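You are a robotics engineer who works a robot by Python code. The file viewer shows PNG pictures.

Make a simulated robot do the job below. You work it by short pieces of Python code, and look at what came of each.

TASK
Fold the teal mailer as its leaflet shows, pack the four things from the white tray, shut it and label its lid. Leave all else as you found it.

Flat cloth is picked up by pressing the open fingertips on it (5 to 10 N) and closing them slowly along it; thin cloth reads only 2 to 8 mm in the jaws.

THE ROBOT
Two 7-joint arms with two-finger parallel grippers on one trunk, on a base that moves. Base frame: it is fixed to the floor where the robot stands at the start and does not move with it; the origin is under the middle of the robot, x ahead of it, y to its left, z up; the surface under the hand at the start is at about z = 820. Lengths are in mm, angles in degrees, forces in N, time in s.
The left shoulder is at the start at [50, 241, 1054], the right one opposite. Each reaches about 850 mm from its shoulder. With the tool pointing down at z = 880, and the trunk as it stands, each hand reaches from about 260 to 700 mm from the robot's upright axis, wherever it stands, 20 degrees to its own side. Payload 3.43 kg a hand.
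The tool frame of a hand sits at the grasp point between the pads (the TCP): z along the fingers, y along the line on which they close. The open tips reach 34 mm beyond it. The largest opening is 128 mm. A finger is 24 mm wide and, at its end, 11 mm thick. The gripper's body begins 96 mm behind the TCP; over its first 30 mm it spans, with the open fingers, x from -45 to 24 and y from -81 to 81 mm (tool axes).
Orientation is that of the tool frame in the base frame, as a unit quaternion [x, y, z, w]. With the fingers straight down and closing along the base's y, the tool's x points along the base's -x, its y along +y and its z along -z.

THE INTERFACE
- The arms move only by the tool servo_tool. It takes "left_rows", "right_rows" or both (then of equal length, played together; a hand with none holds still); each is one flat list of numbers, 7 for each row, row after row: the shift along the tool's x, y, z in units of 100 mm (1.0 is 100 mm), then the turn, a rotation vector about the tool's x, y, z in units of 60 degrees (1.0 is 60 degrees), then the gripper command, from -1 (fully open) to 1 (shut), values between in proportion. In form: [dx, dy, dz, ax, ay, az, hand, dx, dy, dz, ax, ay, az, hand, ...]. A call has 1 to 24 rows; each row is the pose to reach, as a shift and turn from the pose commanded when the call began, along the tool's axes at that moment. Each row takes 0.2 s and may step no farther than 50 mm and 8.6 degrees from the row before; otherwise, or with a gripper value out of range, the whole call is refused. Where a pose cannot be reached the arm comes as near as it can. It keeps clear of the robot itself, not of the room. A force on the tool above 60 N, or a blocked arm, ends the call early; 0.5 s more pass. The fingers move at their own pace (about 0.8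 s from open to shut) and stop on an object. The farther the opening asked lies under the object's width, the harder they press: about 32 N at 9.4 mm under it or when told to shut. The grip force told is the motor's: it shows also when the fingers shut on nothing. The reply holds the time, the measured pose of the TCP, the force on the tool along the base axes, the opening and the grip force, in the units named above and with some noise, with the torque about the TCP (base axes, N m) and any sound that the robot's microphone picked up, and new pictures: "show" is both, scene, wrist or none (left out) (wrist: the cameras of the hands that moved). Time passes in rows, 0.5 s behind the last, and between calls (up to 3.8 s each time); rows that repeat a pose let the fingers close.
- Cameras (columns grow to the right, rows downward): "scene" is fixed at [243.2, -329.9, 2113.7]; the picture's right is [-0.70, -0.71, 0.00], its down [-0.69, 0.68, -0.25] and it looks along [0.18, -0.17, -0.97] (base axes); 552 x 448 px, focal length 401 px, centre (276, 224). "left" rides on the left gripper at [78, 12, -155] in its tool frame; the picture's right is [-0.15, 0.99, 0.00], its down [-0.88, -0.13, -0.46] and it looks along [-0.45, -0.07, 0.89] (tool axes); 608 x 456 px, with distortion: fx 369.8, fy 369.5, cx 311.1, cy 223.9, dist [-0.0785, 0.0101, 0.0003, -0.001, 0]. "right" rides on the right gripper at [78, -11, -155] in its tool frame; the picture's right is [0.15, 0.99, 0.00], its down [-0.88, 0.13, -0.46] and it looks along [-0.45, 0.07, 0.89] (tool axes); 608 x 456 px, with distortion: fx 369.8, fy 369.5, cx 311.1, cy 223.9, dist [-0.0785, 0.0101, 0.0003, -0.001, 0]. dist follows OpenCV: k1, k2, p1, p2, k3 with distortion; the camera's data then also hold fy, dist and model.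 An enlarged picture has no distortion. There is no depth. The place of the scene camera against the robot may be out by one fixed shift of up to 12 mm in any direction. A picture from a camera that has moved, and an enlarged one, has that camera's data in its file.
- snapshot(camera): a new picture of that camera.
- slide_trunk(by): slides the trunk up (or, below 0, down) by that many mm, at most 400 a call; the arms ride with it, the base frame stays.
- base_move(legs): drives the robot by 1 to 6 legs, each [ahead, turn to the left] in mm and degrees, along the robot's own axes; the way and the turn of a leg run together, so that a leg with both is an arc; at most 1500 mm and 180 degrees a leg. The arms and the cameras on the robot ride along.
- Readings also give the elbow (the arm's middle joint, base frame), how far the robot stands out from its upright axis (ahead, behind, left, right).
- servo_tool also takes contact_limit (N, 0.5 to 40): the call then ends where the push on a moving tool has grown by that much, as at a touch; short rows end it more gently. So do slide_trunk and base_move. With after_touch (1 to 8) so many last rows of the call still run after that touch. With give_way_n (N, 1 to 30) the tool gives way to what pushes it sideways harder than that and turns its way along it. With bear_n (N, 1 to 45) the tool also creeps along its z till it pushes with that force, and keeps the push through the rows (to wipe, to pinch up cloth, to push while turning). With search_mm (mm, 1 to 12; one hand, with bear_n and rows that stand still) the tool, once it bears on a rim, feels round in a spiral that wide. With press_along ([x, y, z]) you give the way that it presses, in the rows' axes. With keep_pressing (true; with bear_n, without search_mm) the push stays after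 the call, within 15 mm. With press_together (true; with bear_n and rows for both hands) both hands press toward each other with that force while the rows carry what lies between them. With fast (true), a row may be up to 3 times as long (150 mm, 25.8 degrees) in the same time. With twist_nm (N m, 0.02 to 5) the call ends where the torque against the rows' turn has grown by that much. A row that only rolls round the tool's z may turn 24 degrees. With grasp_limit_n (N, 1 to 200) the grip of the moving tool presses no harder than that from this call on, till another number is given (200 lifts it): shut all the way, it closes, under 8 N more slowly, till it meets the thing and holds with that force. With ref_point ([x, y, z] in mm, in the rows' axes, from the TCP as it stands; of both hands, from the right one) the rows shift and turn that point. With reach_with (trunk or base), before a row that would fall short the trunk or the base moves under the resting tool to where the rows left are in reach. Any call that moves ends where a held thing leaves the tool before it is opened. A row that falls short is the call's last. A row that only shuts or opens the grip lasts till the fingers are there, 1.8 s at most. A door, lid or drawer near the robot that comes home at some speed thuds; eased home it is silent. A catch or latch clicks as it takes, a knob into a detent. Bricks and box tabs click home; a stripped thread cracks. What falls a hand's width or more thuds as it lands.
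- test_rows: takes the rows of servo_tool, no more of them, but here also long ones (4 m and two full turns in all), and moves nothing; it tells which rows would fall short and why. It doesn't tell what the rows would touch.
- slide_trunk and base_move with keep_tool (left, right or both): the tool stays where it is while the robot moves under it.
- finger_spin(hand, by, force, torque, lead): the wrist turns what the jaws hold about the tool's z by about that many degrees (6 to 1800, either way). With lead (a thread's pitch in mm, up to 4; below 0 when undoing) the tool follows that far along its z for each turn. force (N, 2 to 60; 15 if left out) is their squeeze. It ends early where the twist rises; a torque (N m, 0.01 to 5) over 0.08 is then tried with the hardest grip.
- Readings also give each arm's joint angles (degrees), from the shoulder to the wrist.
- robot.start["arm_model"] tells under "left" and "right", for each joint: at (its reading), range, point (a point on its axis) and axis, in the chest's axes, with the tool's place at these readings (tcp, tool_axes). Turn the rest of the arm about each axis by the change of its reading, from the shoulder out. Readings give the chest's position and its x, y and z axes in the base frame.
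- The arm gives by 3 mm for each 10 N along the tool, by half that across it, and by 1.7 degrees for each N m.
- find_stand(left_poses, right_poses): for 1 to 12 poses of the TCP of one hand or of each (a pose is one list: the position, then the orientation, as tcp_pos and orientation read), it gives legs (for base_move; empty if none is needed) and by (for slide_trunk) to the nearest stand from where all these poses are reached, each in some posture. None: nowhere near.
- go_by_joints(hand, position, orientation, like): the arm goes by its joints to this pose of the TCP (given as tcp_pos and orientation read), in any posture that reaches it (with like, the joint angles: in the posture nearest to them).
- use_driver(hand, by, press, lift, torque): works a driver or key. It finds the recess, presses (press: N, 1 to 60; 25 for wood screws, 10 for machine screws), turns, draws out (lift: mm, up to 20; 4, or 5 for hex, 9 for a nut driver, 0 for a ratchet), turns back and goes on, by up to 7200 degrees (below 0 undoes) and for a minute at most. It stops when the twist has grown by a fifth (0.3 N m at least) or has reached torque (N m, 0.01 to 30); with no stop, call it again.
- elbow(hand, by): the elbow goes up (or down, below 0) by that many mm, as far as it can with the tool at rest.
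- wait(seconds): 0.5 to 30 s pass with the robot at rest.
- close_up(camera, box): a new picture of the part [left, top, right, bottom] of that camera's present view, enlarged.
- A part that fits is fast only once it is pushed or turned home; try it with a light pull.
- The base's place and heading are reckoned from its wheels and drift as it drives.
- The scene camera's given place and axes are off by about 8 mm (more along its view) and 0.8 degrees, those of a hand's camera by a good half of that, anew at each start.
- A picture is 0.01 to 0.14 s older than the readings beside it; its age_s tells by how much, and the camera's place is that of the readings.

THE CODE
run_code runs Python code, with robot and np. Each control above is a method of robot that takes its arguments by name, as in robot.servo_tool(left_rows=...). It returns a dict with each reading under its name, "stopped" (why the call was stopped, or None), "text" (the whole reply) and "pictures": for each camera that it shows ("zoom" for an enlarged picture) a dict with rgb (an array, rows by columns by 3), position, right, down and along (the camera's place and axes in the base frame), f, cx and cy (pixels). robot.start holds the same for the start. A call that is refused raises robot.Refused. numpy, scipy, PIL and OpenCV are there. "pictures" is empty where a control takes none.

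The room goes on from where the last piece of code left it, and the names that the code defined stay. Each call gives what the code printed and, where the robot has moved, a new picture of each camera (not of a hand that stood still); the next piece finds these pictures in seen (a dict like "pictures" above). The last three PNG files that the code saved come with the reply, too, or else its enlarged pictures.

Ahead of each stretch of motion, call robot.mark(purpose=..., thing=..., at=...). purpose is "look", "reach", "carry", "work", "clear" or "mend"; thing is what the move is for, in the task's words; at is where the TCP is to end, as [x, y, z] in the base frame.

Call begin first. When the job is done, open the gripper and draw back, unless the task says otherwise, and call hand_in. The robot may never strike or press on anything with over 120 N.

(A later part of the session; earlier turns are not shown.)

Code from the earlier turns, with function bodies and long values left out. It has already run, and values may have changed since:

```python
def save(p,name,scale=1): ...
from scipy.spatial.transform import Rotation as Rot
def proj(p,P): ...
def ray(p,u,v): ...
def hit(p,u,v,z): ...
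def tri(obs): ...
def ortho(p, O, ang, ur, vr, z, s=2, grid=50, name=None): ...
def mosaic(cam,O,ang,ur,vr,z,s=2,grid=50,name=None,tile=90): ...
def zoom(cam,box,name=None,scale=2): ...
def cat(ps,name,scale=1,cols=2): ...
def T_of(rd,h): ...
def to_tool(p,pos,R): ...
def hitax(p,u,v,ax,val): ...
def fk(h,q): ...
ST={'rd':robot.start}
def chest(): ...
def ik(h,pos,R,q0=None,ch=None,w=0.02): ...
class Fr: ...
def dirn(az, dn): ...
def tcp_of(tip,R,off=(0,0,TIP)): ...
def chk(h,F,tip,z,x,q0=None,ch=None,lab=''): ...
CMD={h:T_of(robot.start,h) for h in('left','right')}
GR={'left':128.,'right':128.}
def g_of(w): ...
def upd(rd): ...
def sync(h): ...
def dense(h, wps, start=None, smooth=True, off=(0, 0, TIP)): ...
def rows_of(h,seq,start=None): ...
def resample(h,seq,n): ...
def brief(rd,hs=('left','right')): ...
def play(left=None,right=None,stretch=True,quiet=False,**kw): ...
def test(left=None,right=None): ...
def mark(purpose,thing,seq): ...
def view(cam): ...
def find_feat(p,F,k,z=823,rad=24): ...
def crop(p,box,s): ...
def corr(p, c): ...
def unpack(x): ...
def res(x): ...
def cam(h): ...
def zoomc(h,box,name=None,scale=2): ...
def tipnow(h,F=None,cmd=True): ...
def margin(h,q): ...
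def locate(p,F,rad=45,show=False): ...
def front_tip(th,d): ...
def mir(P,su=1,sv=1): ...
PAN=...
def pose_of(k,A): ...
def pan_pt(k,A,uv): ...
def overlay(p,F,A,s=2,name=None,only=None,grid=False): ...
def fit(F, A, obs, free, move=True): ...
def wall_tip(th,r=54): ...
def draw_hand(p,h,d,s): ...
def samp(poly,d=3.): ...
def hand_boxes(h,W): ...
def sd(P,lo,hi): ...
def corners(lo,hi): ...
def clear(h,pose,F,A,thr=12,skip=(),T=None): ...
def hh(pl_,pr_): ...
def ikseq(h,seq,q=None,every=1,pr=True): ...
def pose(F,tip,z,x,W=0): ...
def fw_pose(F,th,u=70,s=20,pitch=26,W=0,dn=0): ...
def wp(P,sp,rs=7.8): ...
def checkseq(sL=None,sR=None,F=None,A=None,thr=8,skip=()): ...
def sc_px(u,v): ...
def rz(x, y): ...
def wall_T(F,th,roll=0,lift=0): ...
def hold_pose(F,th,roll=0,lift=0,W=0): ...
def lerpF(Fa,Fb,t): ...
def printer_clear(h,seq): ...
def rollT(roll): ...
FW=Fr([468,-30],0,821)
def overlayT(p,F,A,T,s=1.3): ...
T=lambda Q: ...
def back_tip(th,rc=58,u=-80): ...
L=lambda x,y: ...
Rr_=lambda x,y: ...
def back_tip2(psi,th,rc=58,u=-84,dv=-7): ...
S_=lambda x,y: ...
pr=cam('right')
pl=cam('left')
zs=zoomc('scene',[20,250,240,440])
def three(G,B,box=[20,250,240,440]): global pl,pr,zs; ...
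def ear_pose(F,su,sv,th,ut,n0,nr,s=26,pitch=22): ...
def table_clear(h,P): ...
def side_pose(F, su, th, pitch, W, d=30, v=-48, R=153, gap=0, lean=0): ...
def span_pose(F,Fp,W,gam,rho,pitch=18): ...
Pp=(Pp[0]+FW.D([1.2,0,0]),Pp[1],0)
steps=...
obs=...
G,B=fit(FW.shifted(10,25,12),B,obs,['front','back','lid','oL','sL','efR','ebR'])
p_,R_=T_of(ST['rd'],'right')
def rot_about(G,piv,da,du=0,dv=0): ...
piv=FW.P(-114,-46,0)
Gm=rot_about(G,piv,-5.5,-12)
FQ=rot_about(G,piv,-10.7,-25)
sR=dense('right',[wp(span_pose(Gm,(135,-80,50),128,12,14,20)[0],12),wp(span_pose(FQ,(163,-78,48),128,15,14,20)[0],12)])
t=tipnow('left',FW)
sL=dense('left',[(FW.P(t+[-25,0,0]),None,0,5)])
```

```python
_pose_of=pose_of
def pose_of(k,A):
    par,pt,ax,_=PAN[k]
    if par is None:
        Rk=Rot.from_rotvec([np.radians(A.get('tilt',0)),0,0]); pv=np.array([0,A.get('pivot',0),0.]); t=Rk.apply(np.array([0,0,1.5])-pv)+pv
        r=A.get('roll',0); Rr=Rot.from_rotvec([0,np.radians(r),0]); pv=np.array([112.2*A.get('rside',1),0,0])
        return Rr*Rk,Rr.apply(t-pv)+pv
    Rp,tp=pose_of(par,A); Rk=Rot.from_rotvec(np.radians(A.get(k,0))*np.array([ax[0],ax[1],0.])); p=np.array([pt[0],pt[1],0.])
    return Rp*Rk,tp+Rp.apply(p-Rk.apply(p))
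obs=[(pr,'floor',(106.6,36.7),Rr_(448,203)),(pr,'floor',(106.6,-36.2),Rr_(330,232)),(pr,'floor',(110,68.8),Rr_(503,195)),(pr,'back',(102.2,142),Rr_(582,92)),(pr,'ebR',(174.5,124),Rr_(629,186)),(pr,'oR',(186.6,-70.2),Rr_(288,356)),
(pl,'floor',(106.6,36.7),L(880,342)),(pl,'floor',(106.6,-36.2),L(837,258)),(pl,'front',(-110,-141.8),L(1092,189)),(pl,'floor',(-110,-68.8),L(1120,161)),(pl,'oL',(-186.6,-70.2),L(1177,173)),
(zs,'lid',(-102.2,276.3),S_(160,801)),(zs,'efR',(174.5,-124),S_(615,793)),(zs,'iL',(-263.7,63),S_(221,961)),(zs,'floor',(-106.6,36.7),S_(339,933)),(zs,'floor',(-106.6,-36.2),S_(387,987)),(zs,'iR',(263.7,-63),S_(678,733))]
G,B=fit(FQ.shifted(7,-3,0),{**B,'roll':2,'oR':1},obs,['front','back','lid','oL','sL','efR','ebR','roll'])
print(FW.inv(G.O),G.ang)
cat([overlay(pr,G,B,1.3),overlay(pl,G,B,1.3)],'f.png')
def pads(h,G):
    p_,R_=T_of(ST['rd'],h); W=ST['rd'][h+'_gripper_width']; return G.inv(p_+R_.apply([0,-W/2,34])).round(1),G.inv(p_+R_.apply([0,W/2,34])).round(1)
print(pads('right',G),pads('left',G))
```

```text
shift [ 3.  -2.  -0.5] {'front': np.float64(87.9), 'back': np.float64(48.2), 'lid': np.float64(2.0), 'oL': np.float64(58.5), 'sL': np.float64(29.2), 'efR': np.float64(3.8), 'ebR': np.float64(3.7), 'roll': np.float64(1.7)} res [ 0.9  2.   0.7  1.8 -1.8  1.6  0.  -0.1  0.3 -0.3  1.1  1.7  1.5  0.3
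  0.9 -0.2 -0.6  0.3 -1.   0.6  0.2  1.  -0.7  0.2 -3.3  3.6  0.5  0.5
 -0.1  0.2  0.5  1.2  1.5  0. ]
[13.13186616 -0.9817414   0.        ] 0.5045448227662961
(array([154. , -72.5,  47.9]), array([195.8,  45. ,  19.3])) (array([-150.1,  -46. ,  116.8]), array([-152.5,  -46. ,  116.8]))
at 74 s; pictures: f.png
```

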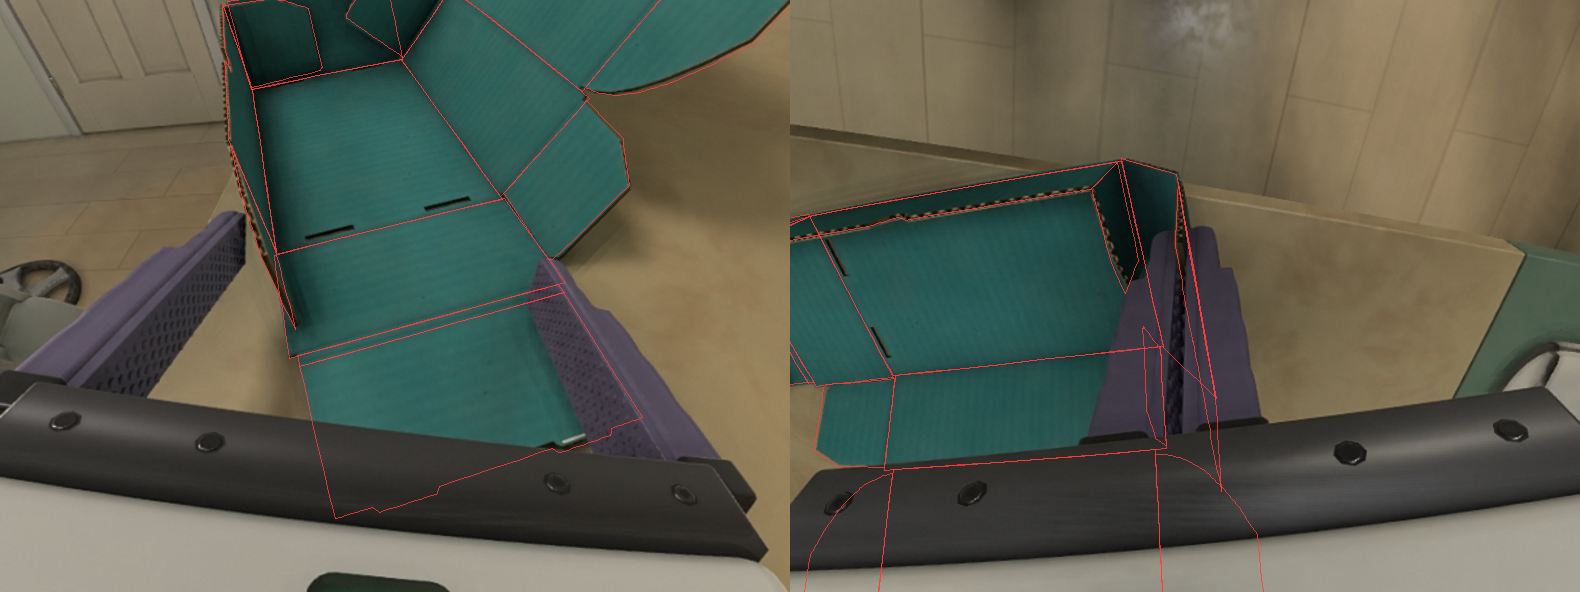

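```python
piv=FW.P(-138,-47,0); Gq=rot_about(G,piv,2.5)
steps=[((161,-60,50),128,16,14,19,8),((153,-38,50),128,17,14,19,9),((141,-20,50),128,18,14,19,9)]
sR=dense('right',[wp(span_pose(Gq,*s_[:5])[0],s_[5],6) for s_ in steps]); ikseq('right',sR); print(printer_clear('right',sR))
mark('work','teal mailer front right ear',sR); rd=play(right=sR)
B.update({'efR':55,'front':91})
three(Gq,B)
```

```text
right n 9 worst err 0.0 min margin 46 end [ 78.  70. -94.  88. -16.  53. -82.] elbow [ 174. -525. 1026.] wrist [ 454. -450.  944.]
2
t=76.6 stopped=None
  left tip [-137.8  -48.2  116.9] cmd-meas [-0.6  0.2  0.5] dR 0.5 F [-0.6 -0.2 -0.9] T [-0.07 -0.02  0.31] w 2.4 gf 32.4 q [ 108.   30.  -85.  100.  -71.  101. -107.]
  right tip [174.9  51.1  34. ] cmd-meas [-1.3  0.2  1.4] dR 0.6 F [-0.1 -0.7  0.6] T [-0.04  0.03  0.08] w 127.9 gf 0.2 q [ 77.  69. -92.  87. -16.  55. -82.]
   ["right joints allow a turn about the tool's z of: [270.0, -100.0]"]
at 77 s; pictures: scene, right, f.png
```

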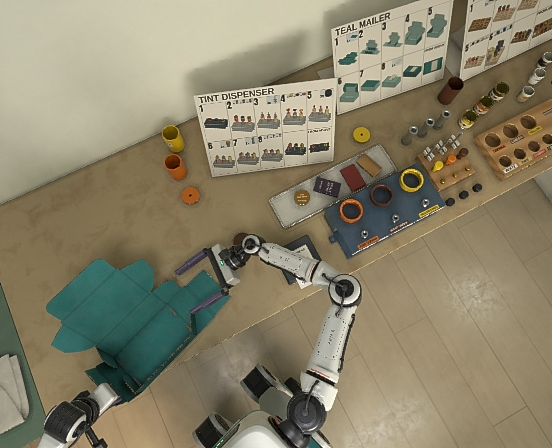

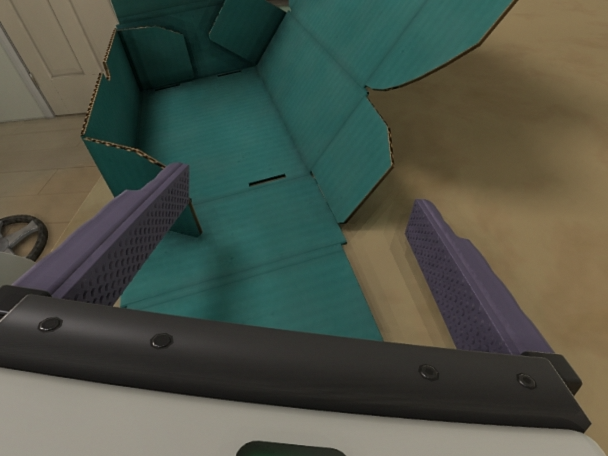

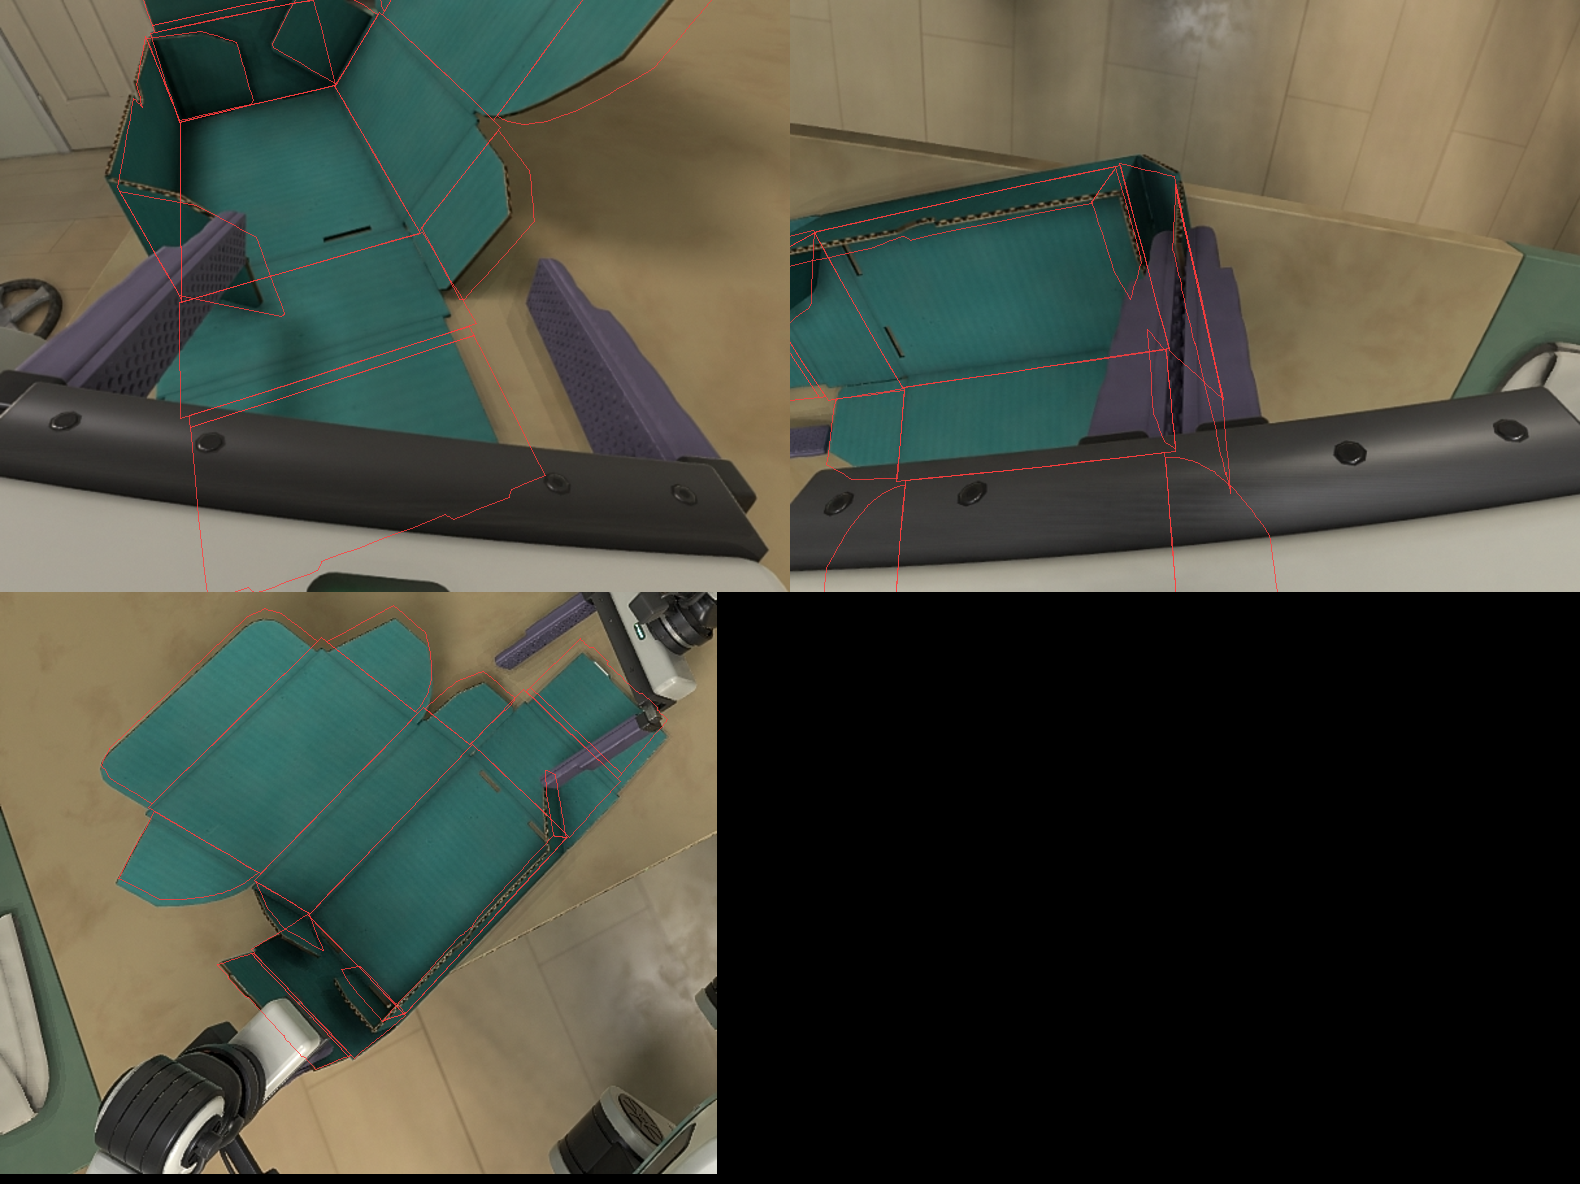

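```python
obs=[(pr,'floor',(106.6,36.7),Rr_(347,234)),(pr,'floor',(110,68.8),Rr_(404,224)),(pr,'back',(102.2,142),Rr_(477,115)),(pr,'ebR',(174.5,124),Rr_(511,213)),(pr,'oR',(186.6,70.2),Rr_(450,317)),(pr,'front',(110,-141.8),Rr_(107,177)),(pr,'efR',(174.5,-74),Rr_(260,303)),
(pl,'floor',(106.6,36.7),L(894,343)),(pl,'floor',(106.6,-36.2),L(851,260)),(pl,'front',(-110,-141.8),L(1122,192)),(pl,'floor',(-110,-68.8),L(1143,156)),(pl,'oL',(-186.6,-70.2),L(1181,173)),
(zs,'lid',(-102.2,276.3),S_(147,812)),(zs,'iL',(-263.7,63),S_(219,963)),(zs,'floor',(106.6,36.7),S_(489,781)),(zs,'iR',(263.7,-63),S_(667,736))]
G,B=fit(Gq.shifted(-10,-8,-1),{**B,'roll':1,'oR':0},obs,['front','back','lid','oL','sL','efR','ebR','roll'])
print(FW.inv(G.O),G.ang); print(pads('right',G),pads('left',G))
z1=zoomc('right',[120,120,280,260])
cat([overlay(pr,G,B,1.3),overlay(z1,G,B,1.3,only=['efR'])],'f.png')
```

```text
shift [-0.5  3.9 -0.8] {'front': np.float64(91.0), 'back': np.float64(47.9), 'lid': np.float64(-1.1), 'oL': np.float64(68.6), 'sL': np.float64(21.3), 'efR': np.float64(53.3), 'ebR': np.float64(1.7), 'roll': np.float64(-0.3)} res [ 1.4  2.1 -1.2  2.  -1.6  2.3 -0.7  1.1  0.6 -0.9 -1.3 -1.   2.1  1.5
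  1.8  1.5  1.3  0.1  1.  -0.3 -3.9  2.   0.2  1.1 -3.7  0.7  0.9  0.9
  0.5  1.3  0.5  1.4]
[0.78497237 0.95499385 0.        ] 1.2185161535753393
(array([153.6, -11.9,  48.9]), array([196.7, 104.8,  19.2])) (array([-138.4,  -46.2,  116.9]), array([-140.8,  -46.2,  116.9]))
at 77 s; pictures: f.png
```

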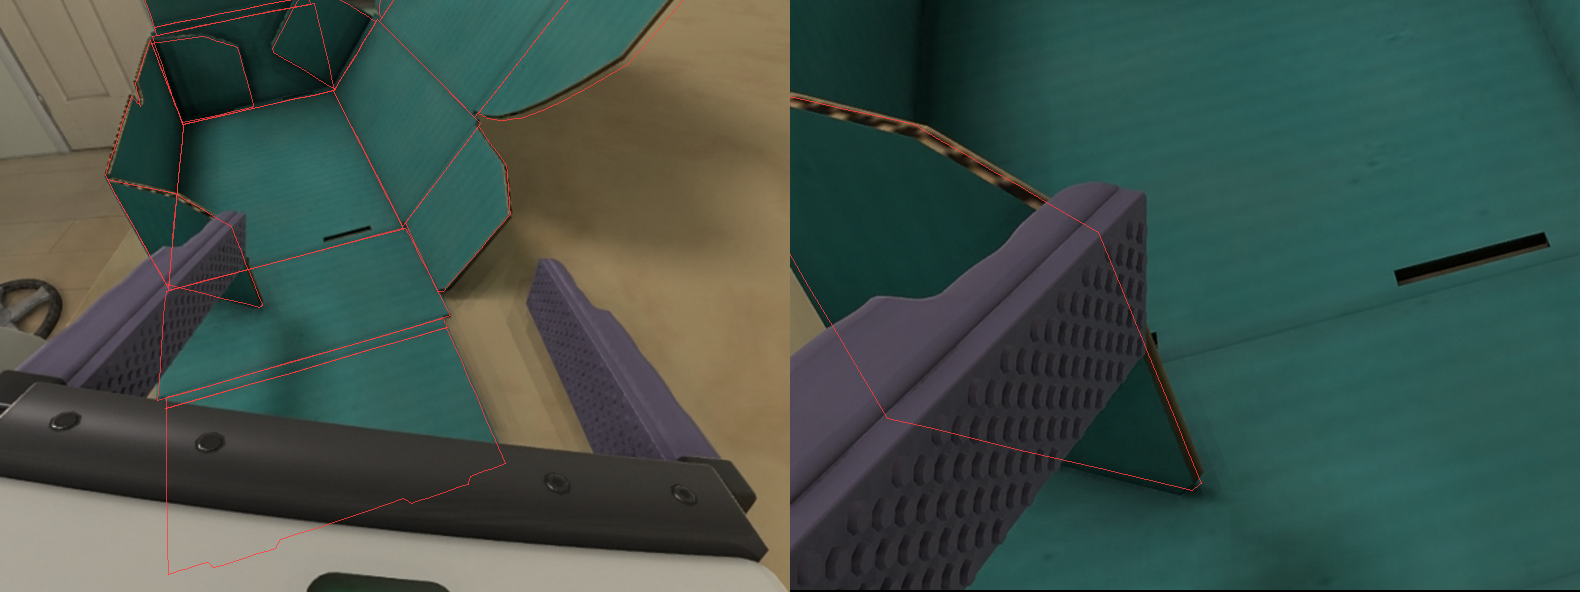

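```python
Gf=Fr(FW.P(-24.5,0,0)[:2],0.5,821)
steps=[(0,(146,-19,50),128,4,14,19,8),(0.25,(137,-38,50),128,1,9,19,9),(0.65,(129,-54,52),128,0,3,18,9),(1,(125,-62,54),124,0,0,18,7)]
for t_,Fp,W,ga,ro,pi,sp in steps[:1]:
    P,rr=span_pose(G,Fp,W,ga,ro,pi); print(rr.round(0),clear('right',P,G,B))
sR=dense('right',[wp(span_pose(lerpF(G,Gf,s_[0]),*s_[1:6])[0],s_[6],4) for s_ in steps]); ikseq('right',sR); print(printer_clear('right',sR))
print([clear('right',s_,G,B,thr=4,skip=('efR',)) for s_ in sR[:5]])
```

```text
[165. 104.  21.] [(-3.7, 'tip-', 'efR'), (5.3, 'tip+', 'ebR'), (7.2, 'tip+', 'table')]
right n 12 worst err 0.0 min margin 47 end [ 77.  63. -90.  91. -20.  60. -93.] elbow [ 203. -509. 1019.] wrist [ 471. -387.  958.]
17
[[], [], [], [(-0.5, 'tip+', 'ebR')], [(-6.5, 'tip+', 'ebR')]]
at 77 s; pictures: none, as the robot has not moved
```

```python
t=tipnow('left',FW); sL=dense('left',[(FW.P(t+[0,0,1.5]),None,0,1)])
mark('work','teal mailer back wall',sR); rd=play(left=sL,right=sR)
B.update({'efR':30,'front':91,'back':90,'ebR':15,'oL':88,'sL':2,'roll':0})
three(Gf,B)
```

```text
t=79.6 stopped=None
  left tip [-137.8  -48.7  121. ] cmd-meas [-0.8  0.6 -2.1] dR 1.5 F [-2.6 -2.8  3. ] T [-0.12  0.15 -0.69] w 4.3 gf 32.0 q [ 109.   30.  -84.  100.  -71.  102. -109.]
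  right tip [102.4   3.2  54.9] cmd-meas [-2.  -2.  -0.7] dR 0.5 F [2.1 2.4 2.3] T [ 0.07  0.12 -0.08] w 124.6 gf 0.9 q [ 78.  63. -91.  90. -19.  61. -94.]
   ["left joints allow a turn about the tool's z of: [60.0, -310.0]", "right joints allow a turn about the tool's z of: [290.0, -90.0]"]
at 80 s; pictures: scene, right, left, f.png
```

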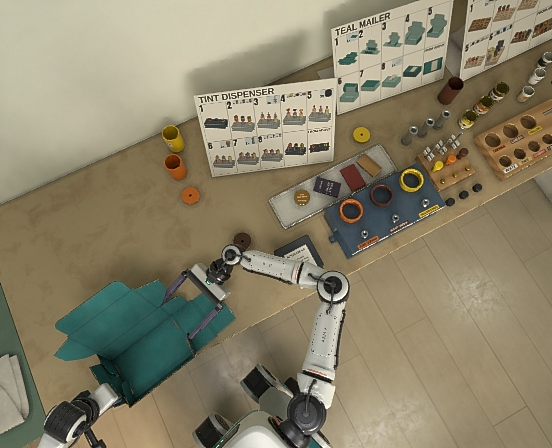

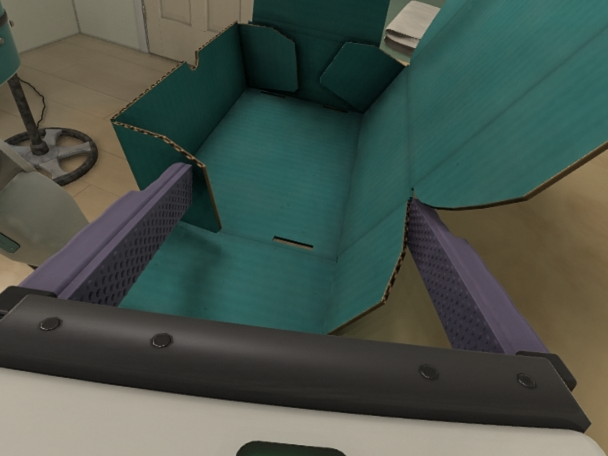

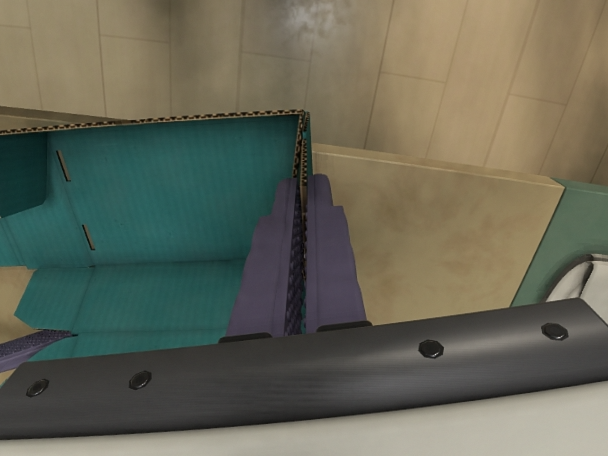

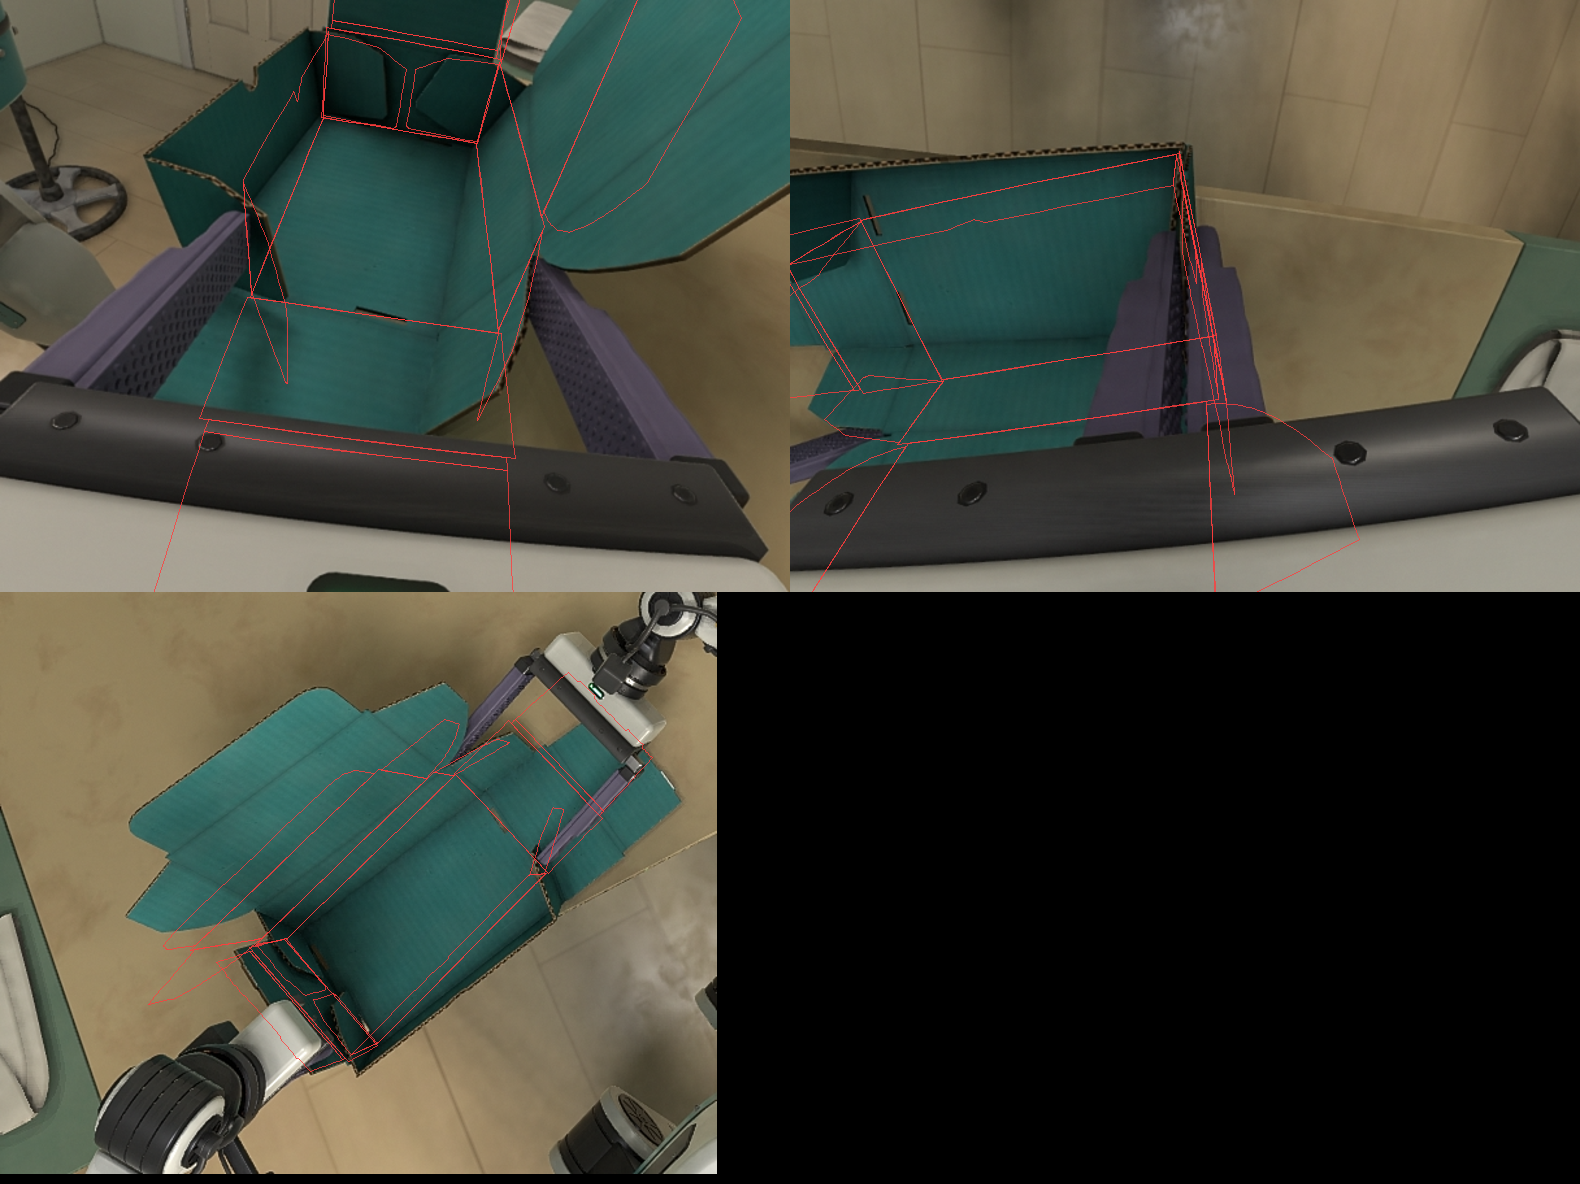

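```python
obs=[(pr,'floor',(106.6,36.7),Rr_(381,314)),(pr,'floor',(110,68.8),Rr_(438,337)),(pr,'back',(102.2,142),Rr_(537,243)),(pr,'ebR',(174.5,124),Rr_(500,391)),(pr,'front',(110,-141.8),Rr_(145,157)),(pr,'efR',(174.5,-74),Rr_(286,299)),(pr,'front',(-110,-141.8),Rr_(309,29)),
(pl,'floor',(106.6,36.7),L(905,308)),(pl,'floor',(106.6,-36.2),L(872,215)),(pl,'front',(-110,-141.8),L(1183,146)),(pr,'efL',(-174.5,-74),Rr_(387,118)),(pr,'ebL',(-174.5,74),Rr_(414,103)),
(zs,'lid',(-102.2,276.3),S_(167,857)),(zs,'iL',(-263.7,63),S_(234,951)),(zs,'iR',(263.7,-63),S_(682,800)),(zs,'front',(-110,-141.8),S_(357,1074)),(zs,'front',(110,-141.8),S_(556,918)),(zs,'oL',(-186.6,70.2),S_(264,939))]
G,B=fit(Gf.shifted(0,-15,-7),{**B,'front':80,'back':65,'efR':70},obs,['front','back','lid','oL','sL','efR','ebR','roll','efL','ebL'])
print(FW.inv(G.O),G.ang); print(pads('right',G),pads('left',G))
z1=zoomc('right',[215,0,425,150]);z2=zoomc('left',[240,90,370,220]);z3=zoomc('scene',[85,345,150,410])
cat([overlay(pr,G,B,1.3),overlay(z1,G,B,1.3,only=[]),overlay(z2,G,B,1.3,only=[]),overlay(z3,G,B,1.3,only=[])],'f.png')
```

```text
shift [ 3.  -3.2 -0.8] {'front': np.float64(79.4), 'back': np.float64(66.0), 'lid': np.float64(-2.3), 'oL': np.float64(89.0), 'sL': np.float64(3.4), 'efR': np.float64(75.4), 'ebR': np.float64(0.9), 'roll': np.float64(-0.1), 'efL': np.float64(100.7), 'ebL': np.float64(92.2)} res [ 0.9  3.   0.4 -0.  -1.9  2.4 -0.5  0.9  1.5 -1.3  2.4  2.2 -0.4 -1.
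  0.1  1.9  0.3  2.1 -0.9  0.6  0.4  0.4  0.7  0.2 -1.   0.3  0.8  1.
  0.9  2.4  0.6  2.8 -0.1  2.7  0.8  1. ]
[-21.71334477 -18.54372347   0.        ] -7.31294313955744
(array([128.8, -24.4,  54.5]), array([111.9,  99.1,  55.2])) (array([-109.2,  -44.4,  121. ]), array([-113.5,  -44.9,  121. ]))
at 80 s; pictures: f.png
```

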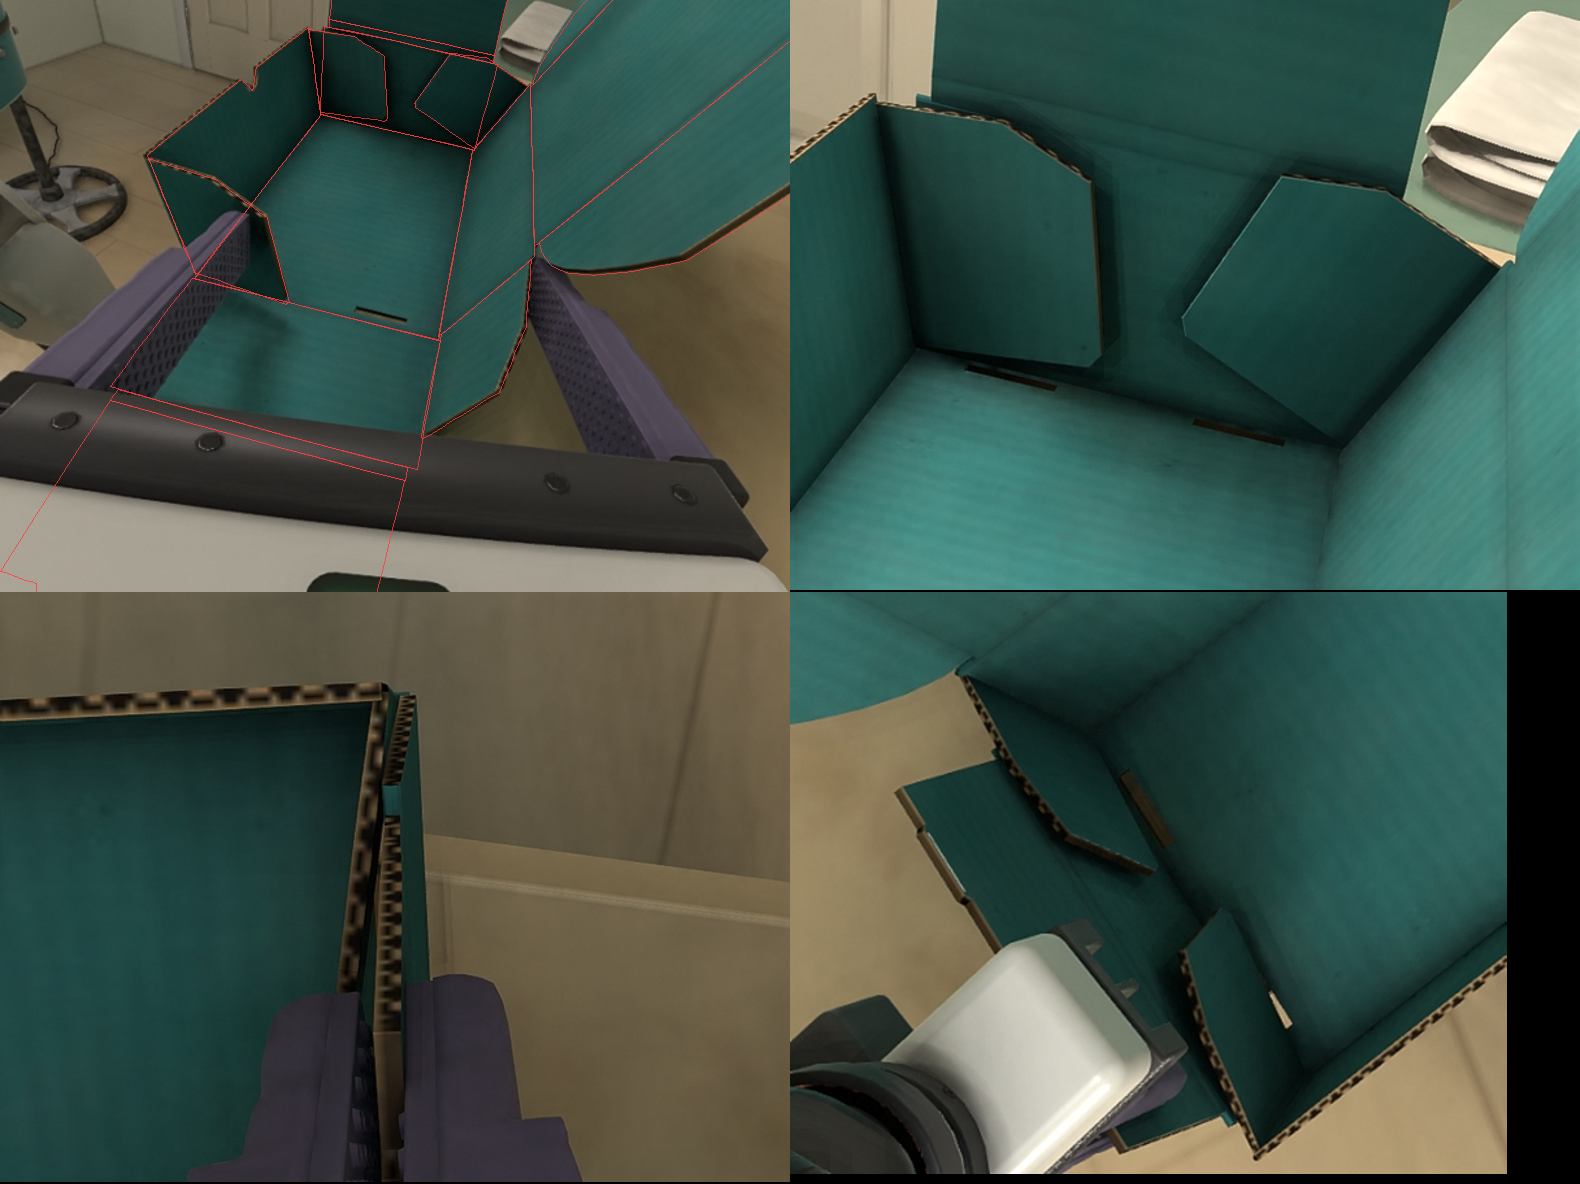

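```python
def span2(F,Fp,Rp,pitch=18):
    Fp=np.array(Fp,float);Rp=np.array(Rp,float);y=Rp-Fp;W=np.linalg.norm(y);y/=W
    z=np.array([-np.cos(np.radians(pitch)),0,-np.sin(np.radians(pitch))]);z=z-y*(z@y);z/=np.linalg.norm(z);x=np.cross(z,y);x*=np.sign(x[2])
    return pose(F,(Fp+Rp)/2,z,x,min(W,128))
Ga=rot_about(G,piv,1.0,3);Gb=rot_about(G,piv,2,5)
off=np.array([-1.5,-1.5,-0.5])
w=[wp(span2(Ga,np.array([127,-28,54])+off,np.array([130,99.5,55])+off),8,3),wp(span2(Gb,np.array([123,-45,54])+off,np.array([136,82,55])+off),7,3),wp(span2(Gb,np.array([120,-60,54])+off,np.array([135,67,55])+off),6,3)]
sR=dense('right',w); ikseq('right',sR); print(printer_clear('right',sR))
mark('mend','teal mailer back wall',sR); rd=play(right=sR)
B.update({'efR':55,'front':83,'back':86,'ebR':15,'oL':86,'sL':4,'roll':0,'efL':92})
three(Gb,B)
```

```text
right n 8 worst err 0.0 min margin 34 end [ 76.  76. -92. 110. -21.  42. -91.] elbow [ 139. -538. 1031.] wrist [ 390. -389.  959.]
37
t=81.6 stopped=None
  left tip [-138.9  -48.5  119.8] cmd-meas [ 0.3  0.4 -0.9] dR 1.5 F [-1.1 -2.6  2.4] T [-0.03  0.14 -0.77] w 2.4 gf 32.1 q [ 109.   30.  -84.  100.  -71.  102. -109.]
  right tip [110.1 -23.   54.2] cmd-meas [-2.2 -1.  -0.2] dR 0.4 F [2.7 2.6 0.1] T [ 0.04  0.   -0.11] w 127.5 gf 1.1 q [ 75.  77. -91. 110. -21.  42. -91.]
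   ["right joints allow a turn about the tool's z of: [280.0, -90.0]"]
at 82 s; pictures: scene, right, f.png
```

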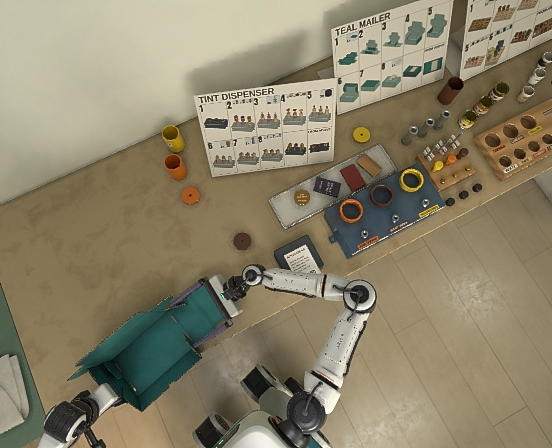

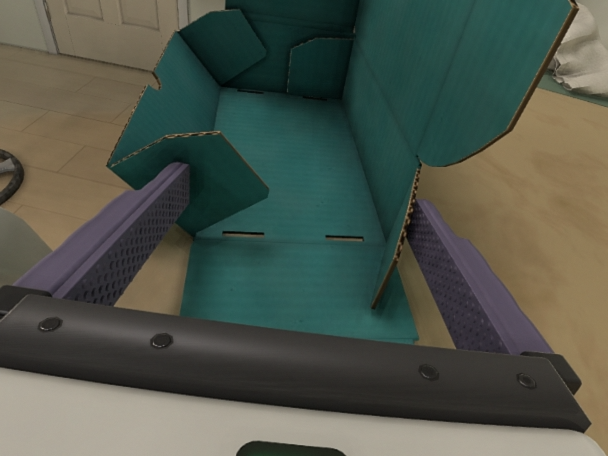

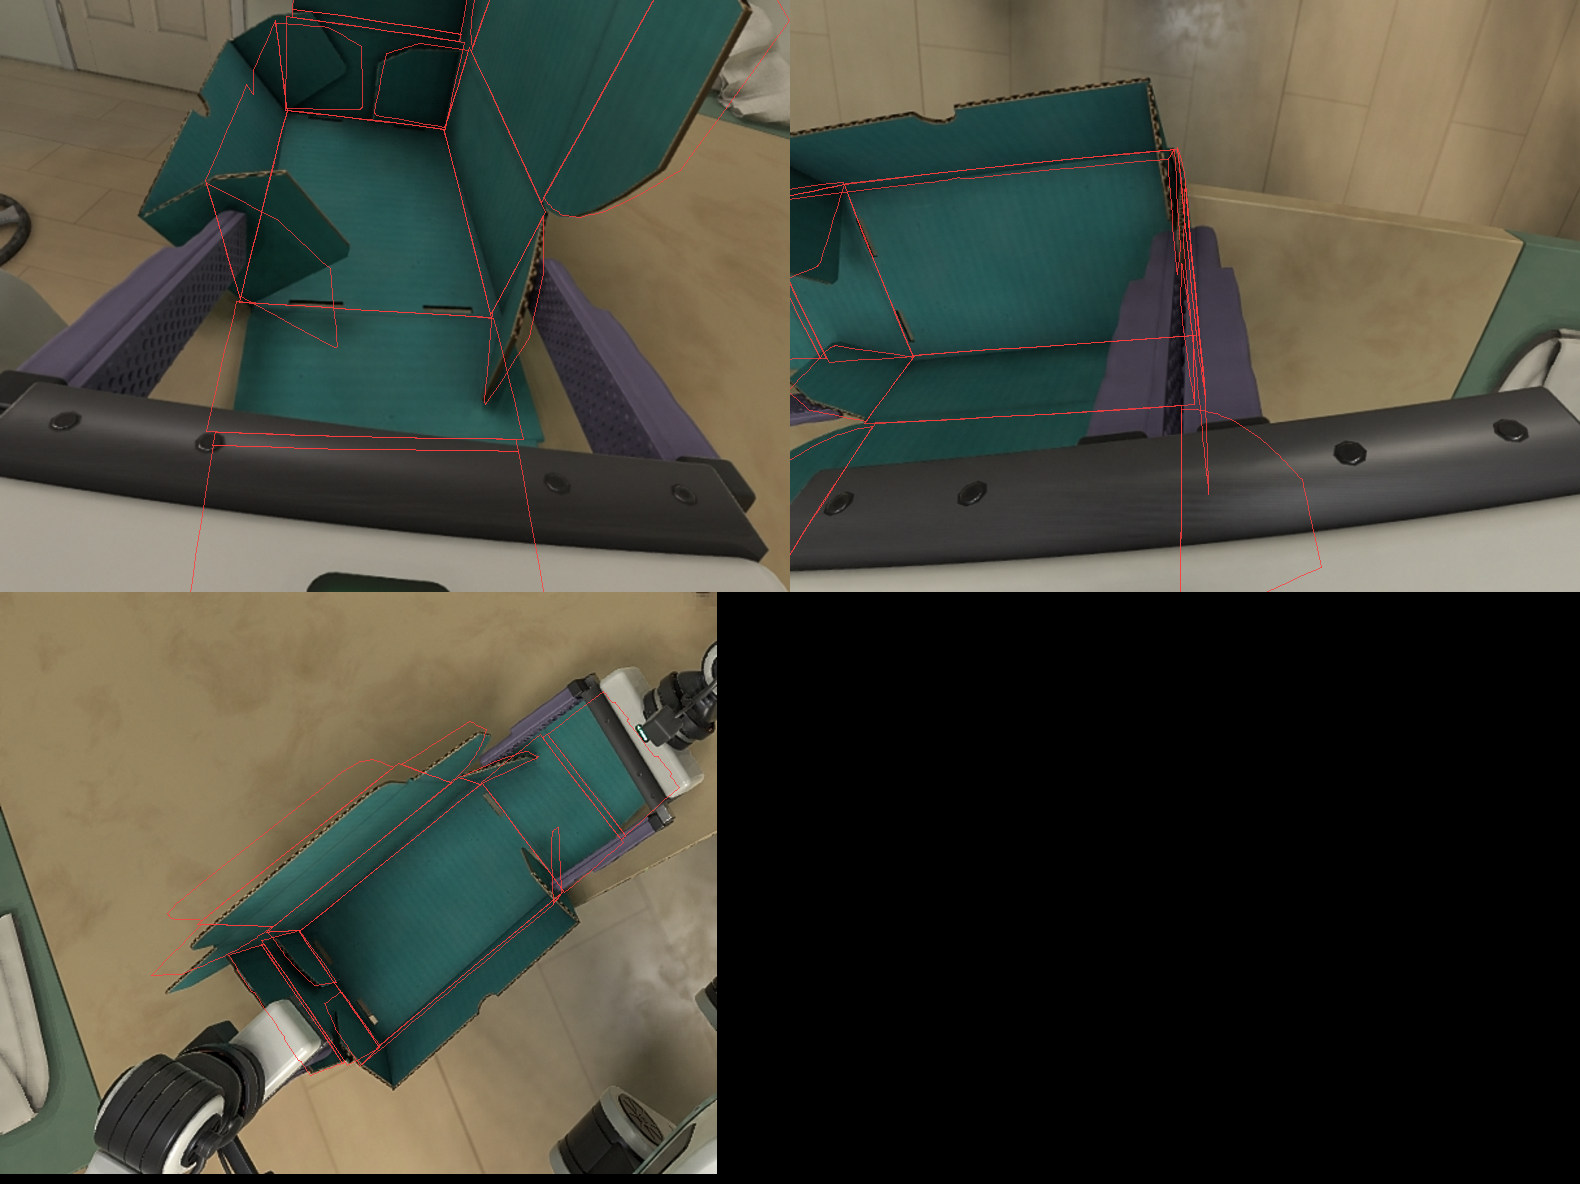

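```python
obs=[(pr,'floor',(106.6,36.7),Rr_(447,308)),(pr,'floor',(106.6,-36.2),Rr_(316,303)),(pr,'back',(102.2,142),Rr_(543,203)),(pr,'ebR',(174.5,74),Rr_(486,403)),(pr,'front',(110,-141.8),Rr_(140,215)),(pr,'efR',(174.5,-74),Rr_(349,250)),(pr,'efR',(174.5,-124),Rr_(286,171)),(pr,'front',(-110,-141.8),Rr_(230,42)),(pr,'oR',(186.6,70.2),Rr_(543,441)),
(pl,'floor',(106.6,36.7),L(905,326)),(pl,'front',(-110,-141.8),L(1149,79)),(pr,'efL',(-174.5,-74),Rr_(346,67)),(pr,'ebL',(-174.5,74),Rr_(375,117)),
(zs,'dL',(-165.8,247),S_(167,992)),(zs,'iL',(-263.7,63),S_(227,955)),(zs,'front',(-110,-141.8),S_(394,1087)),(zs,'front',(110,-141.8),S_(579,920)),(zs,'oL',(-186.6,70.2),S_(262,941))]
G,B=fit(Gb,{**B,'front':52,'back':90,'efR':88},obs,['front','back','lid','oL','sL','efR','ebR','roll','efL','ebL','oR'])
print(FW.inv(G.O),G.ang); print(pads('right',G),pads('left',G))
cat([overlay(pr,G,B,1.3),overlay(pl,G,B,1.3),overlay(zs,G,B,1.3),overlay(zoomc('scene',[165,300,225,360]),G,B,1.3,only=[])],'f.png')
```

```text
shift [4.  4.3 1.7] {'front': np.float64(52.4), 'back': np.float64(91.0), 'lid': np.float64(-1.2), 'oL': np.float64(84.6), 'sL': np.float64(5.0), 'efR': np.float64(90.4), 'ebR': np.float64(23.0), 'roll': np.float64(-0.6), 'efL': np.float64(75.3), 'ebL': np.float64(81.4), 'oR': np.float64(-0.0)} res [ 1.1  2.7  0.4  2.3  0.2  0.9 -0.4  1.2 -0.8 -2.   2.3 -0.2 -0.3  0.1
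 -1.1 -0.7  1.1  0.9  0.2  1.7 -0.5  2.7  0.2 -0.2 -0.7 -0.2 -2.1  1.5
  1.1  1.2 -0.2  3.2  0.8  3.5  0.1  0.1]
[-13.38238506 -10.61463704   0.        ] -3.6561690534512996
(array([114.5, -67.5,  53.2]), array([133.6,  58.6,  55.1])) (array([-121.7,  -45.7,  119.8]), array([-124.1,  -45.8,  119.8]))
at 82 s; pictures: f.png
```

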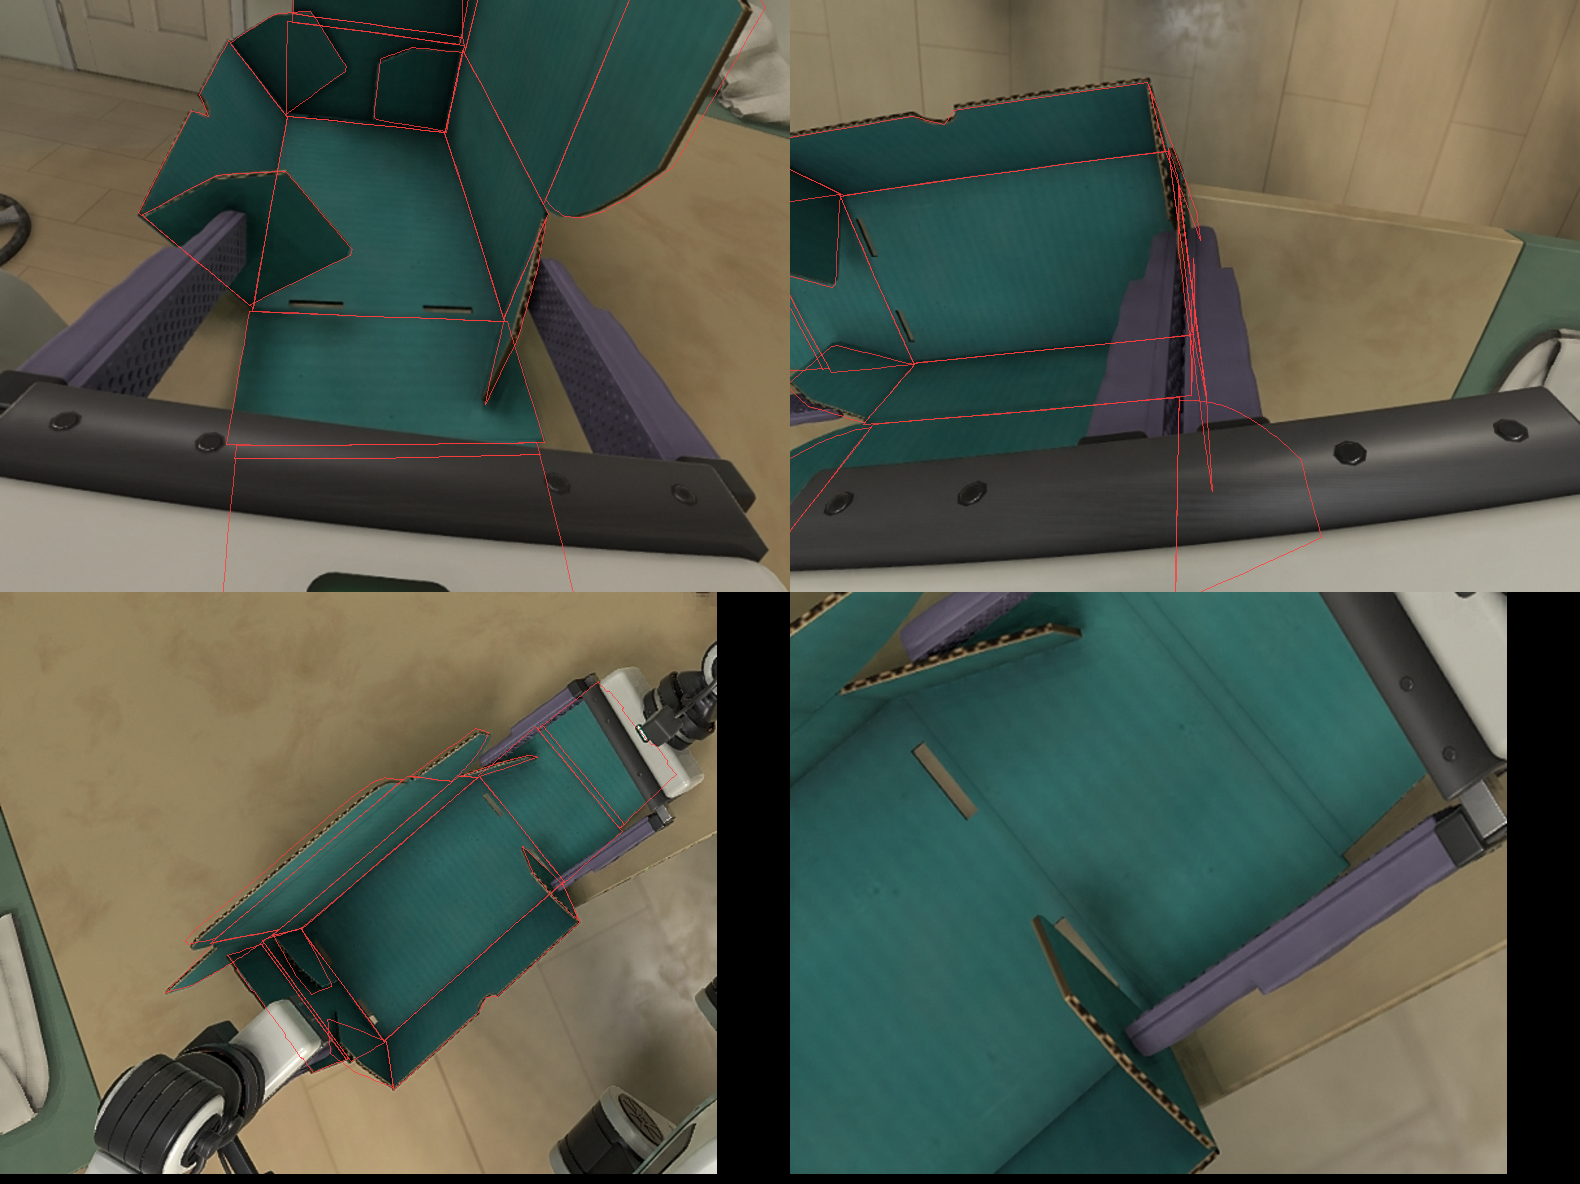

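```python
pc,Rc=CMD['right']; Fp0=G.inv(pc+Rc.apply([0,-GR['right']/2,34])); Rp0=G.inv(pc+Rc.apply([0,GR['right']/2,34])); print(Fp0,Rp0)
def drag(a,du): 
    return Fp0+np.array([du,63.5*(np.sin(np.radians(a-1))+np.sin(np.radians(1))),63.5*(np.cos(np.radians(a-1))-1)])
Gc=rot_about(G,piv,0.8,0)
w=[wp(span2(lerpF(G,Gc,f),drag(a,du),Rp0+[0,0,0]),5,3) for a,du,f in((12,-2,0.3),(26,-3.5,0.7),(40,-5,1))]
sR=dense('right',w); ikseq('right',sR); print([round(s_[2]) for s_ in sR])
mark('mend','teal mailer front wall',sR); rd=play(right=sR+[sR[-1]])
B.update({'efR':96,'front':88,'efL':85,'ebL':85})
three(Gc,B)
```

```text
[112.53434081 -69.06079861  53.5       ] [131.19991109  57.45242792  54.5       ]
right n 6 worst err 0.0 min margin 31 end [  70.   77.  -89.  113.  -17.   30. -103.] elbow [ 134. -539. 1023.] wrist [ 374. -379.  941.]
[120, 113, 106, 100, 95, 90]
t=83.0 stopped=None
  left tip [-138.7  -48.1  119.8] cmd-meas [ 0.1  0.  -0.9] dR 0.8 F [-1.7 -2.7  2. ] T [ 0.04  0.07 -0.42] w 2.5 gf 32.0 q [ 109.   30.  -84.  100.  -71.  102. -109.]
  right tip [106.6  -1.6  47.5] cmd-meas [-0.6  1.5 -0.5] dR 0.3 F [0.8 1.3 0.6] T [-0.06  0.05  0.02] w 89.9 gf 0.7 q [  69.   77.  -88.  113.  -17.   31. -103.]
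   ["right joints allow a turn about the tool's z of: [300.0, -110.0]"]
at 83 s; pictures: scene, right, f.png
```

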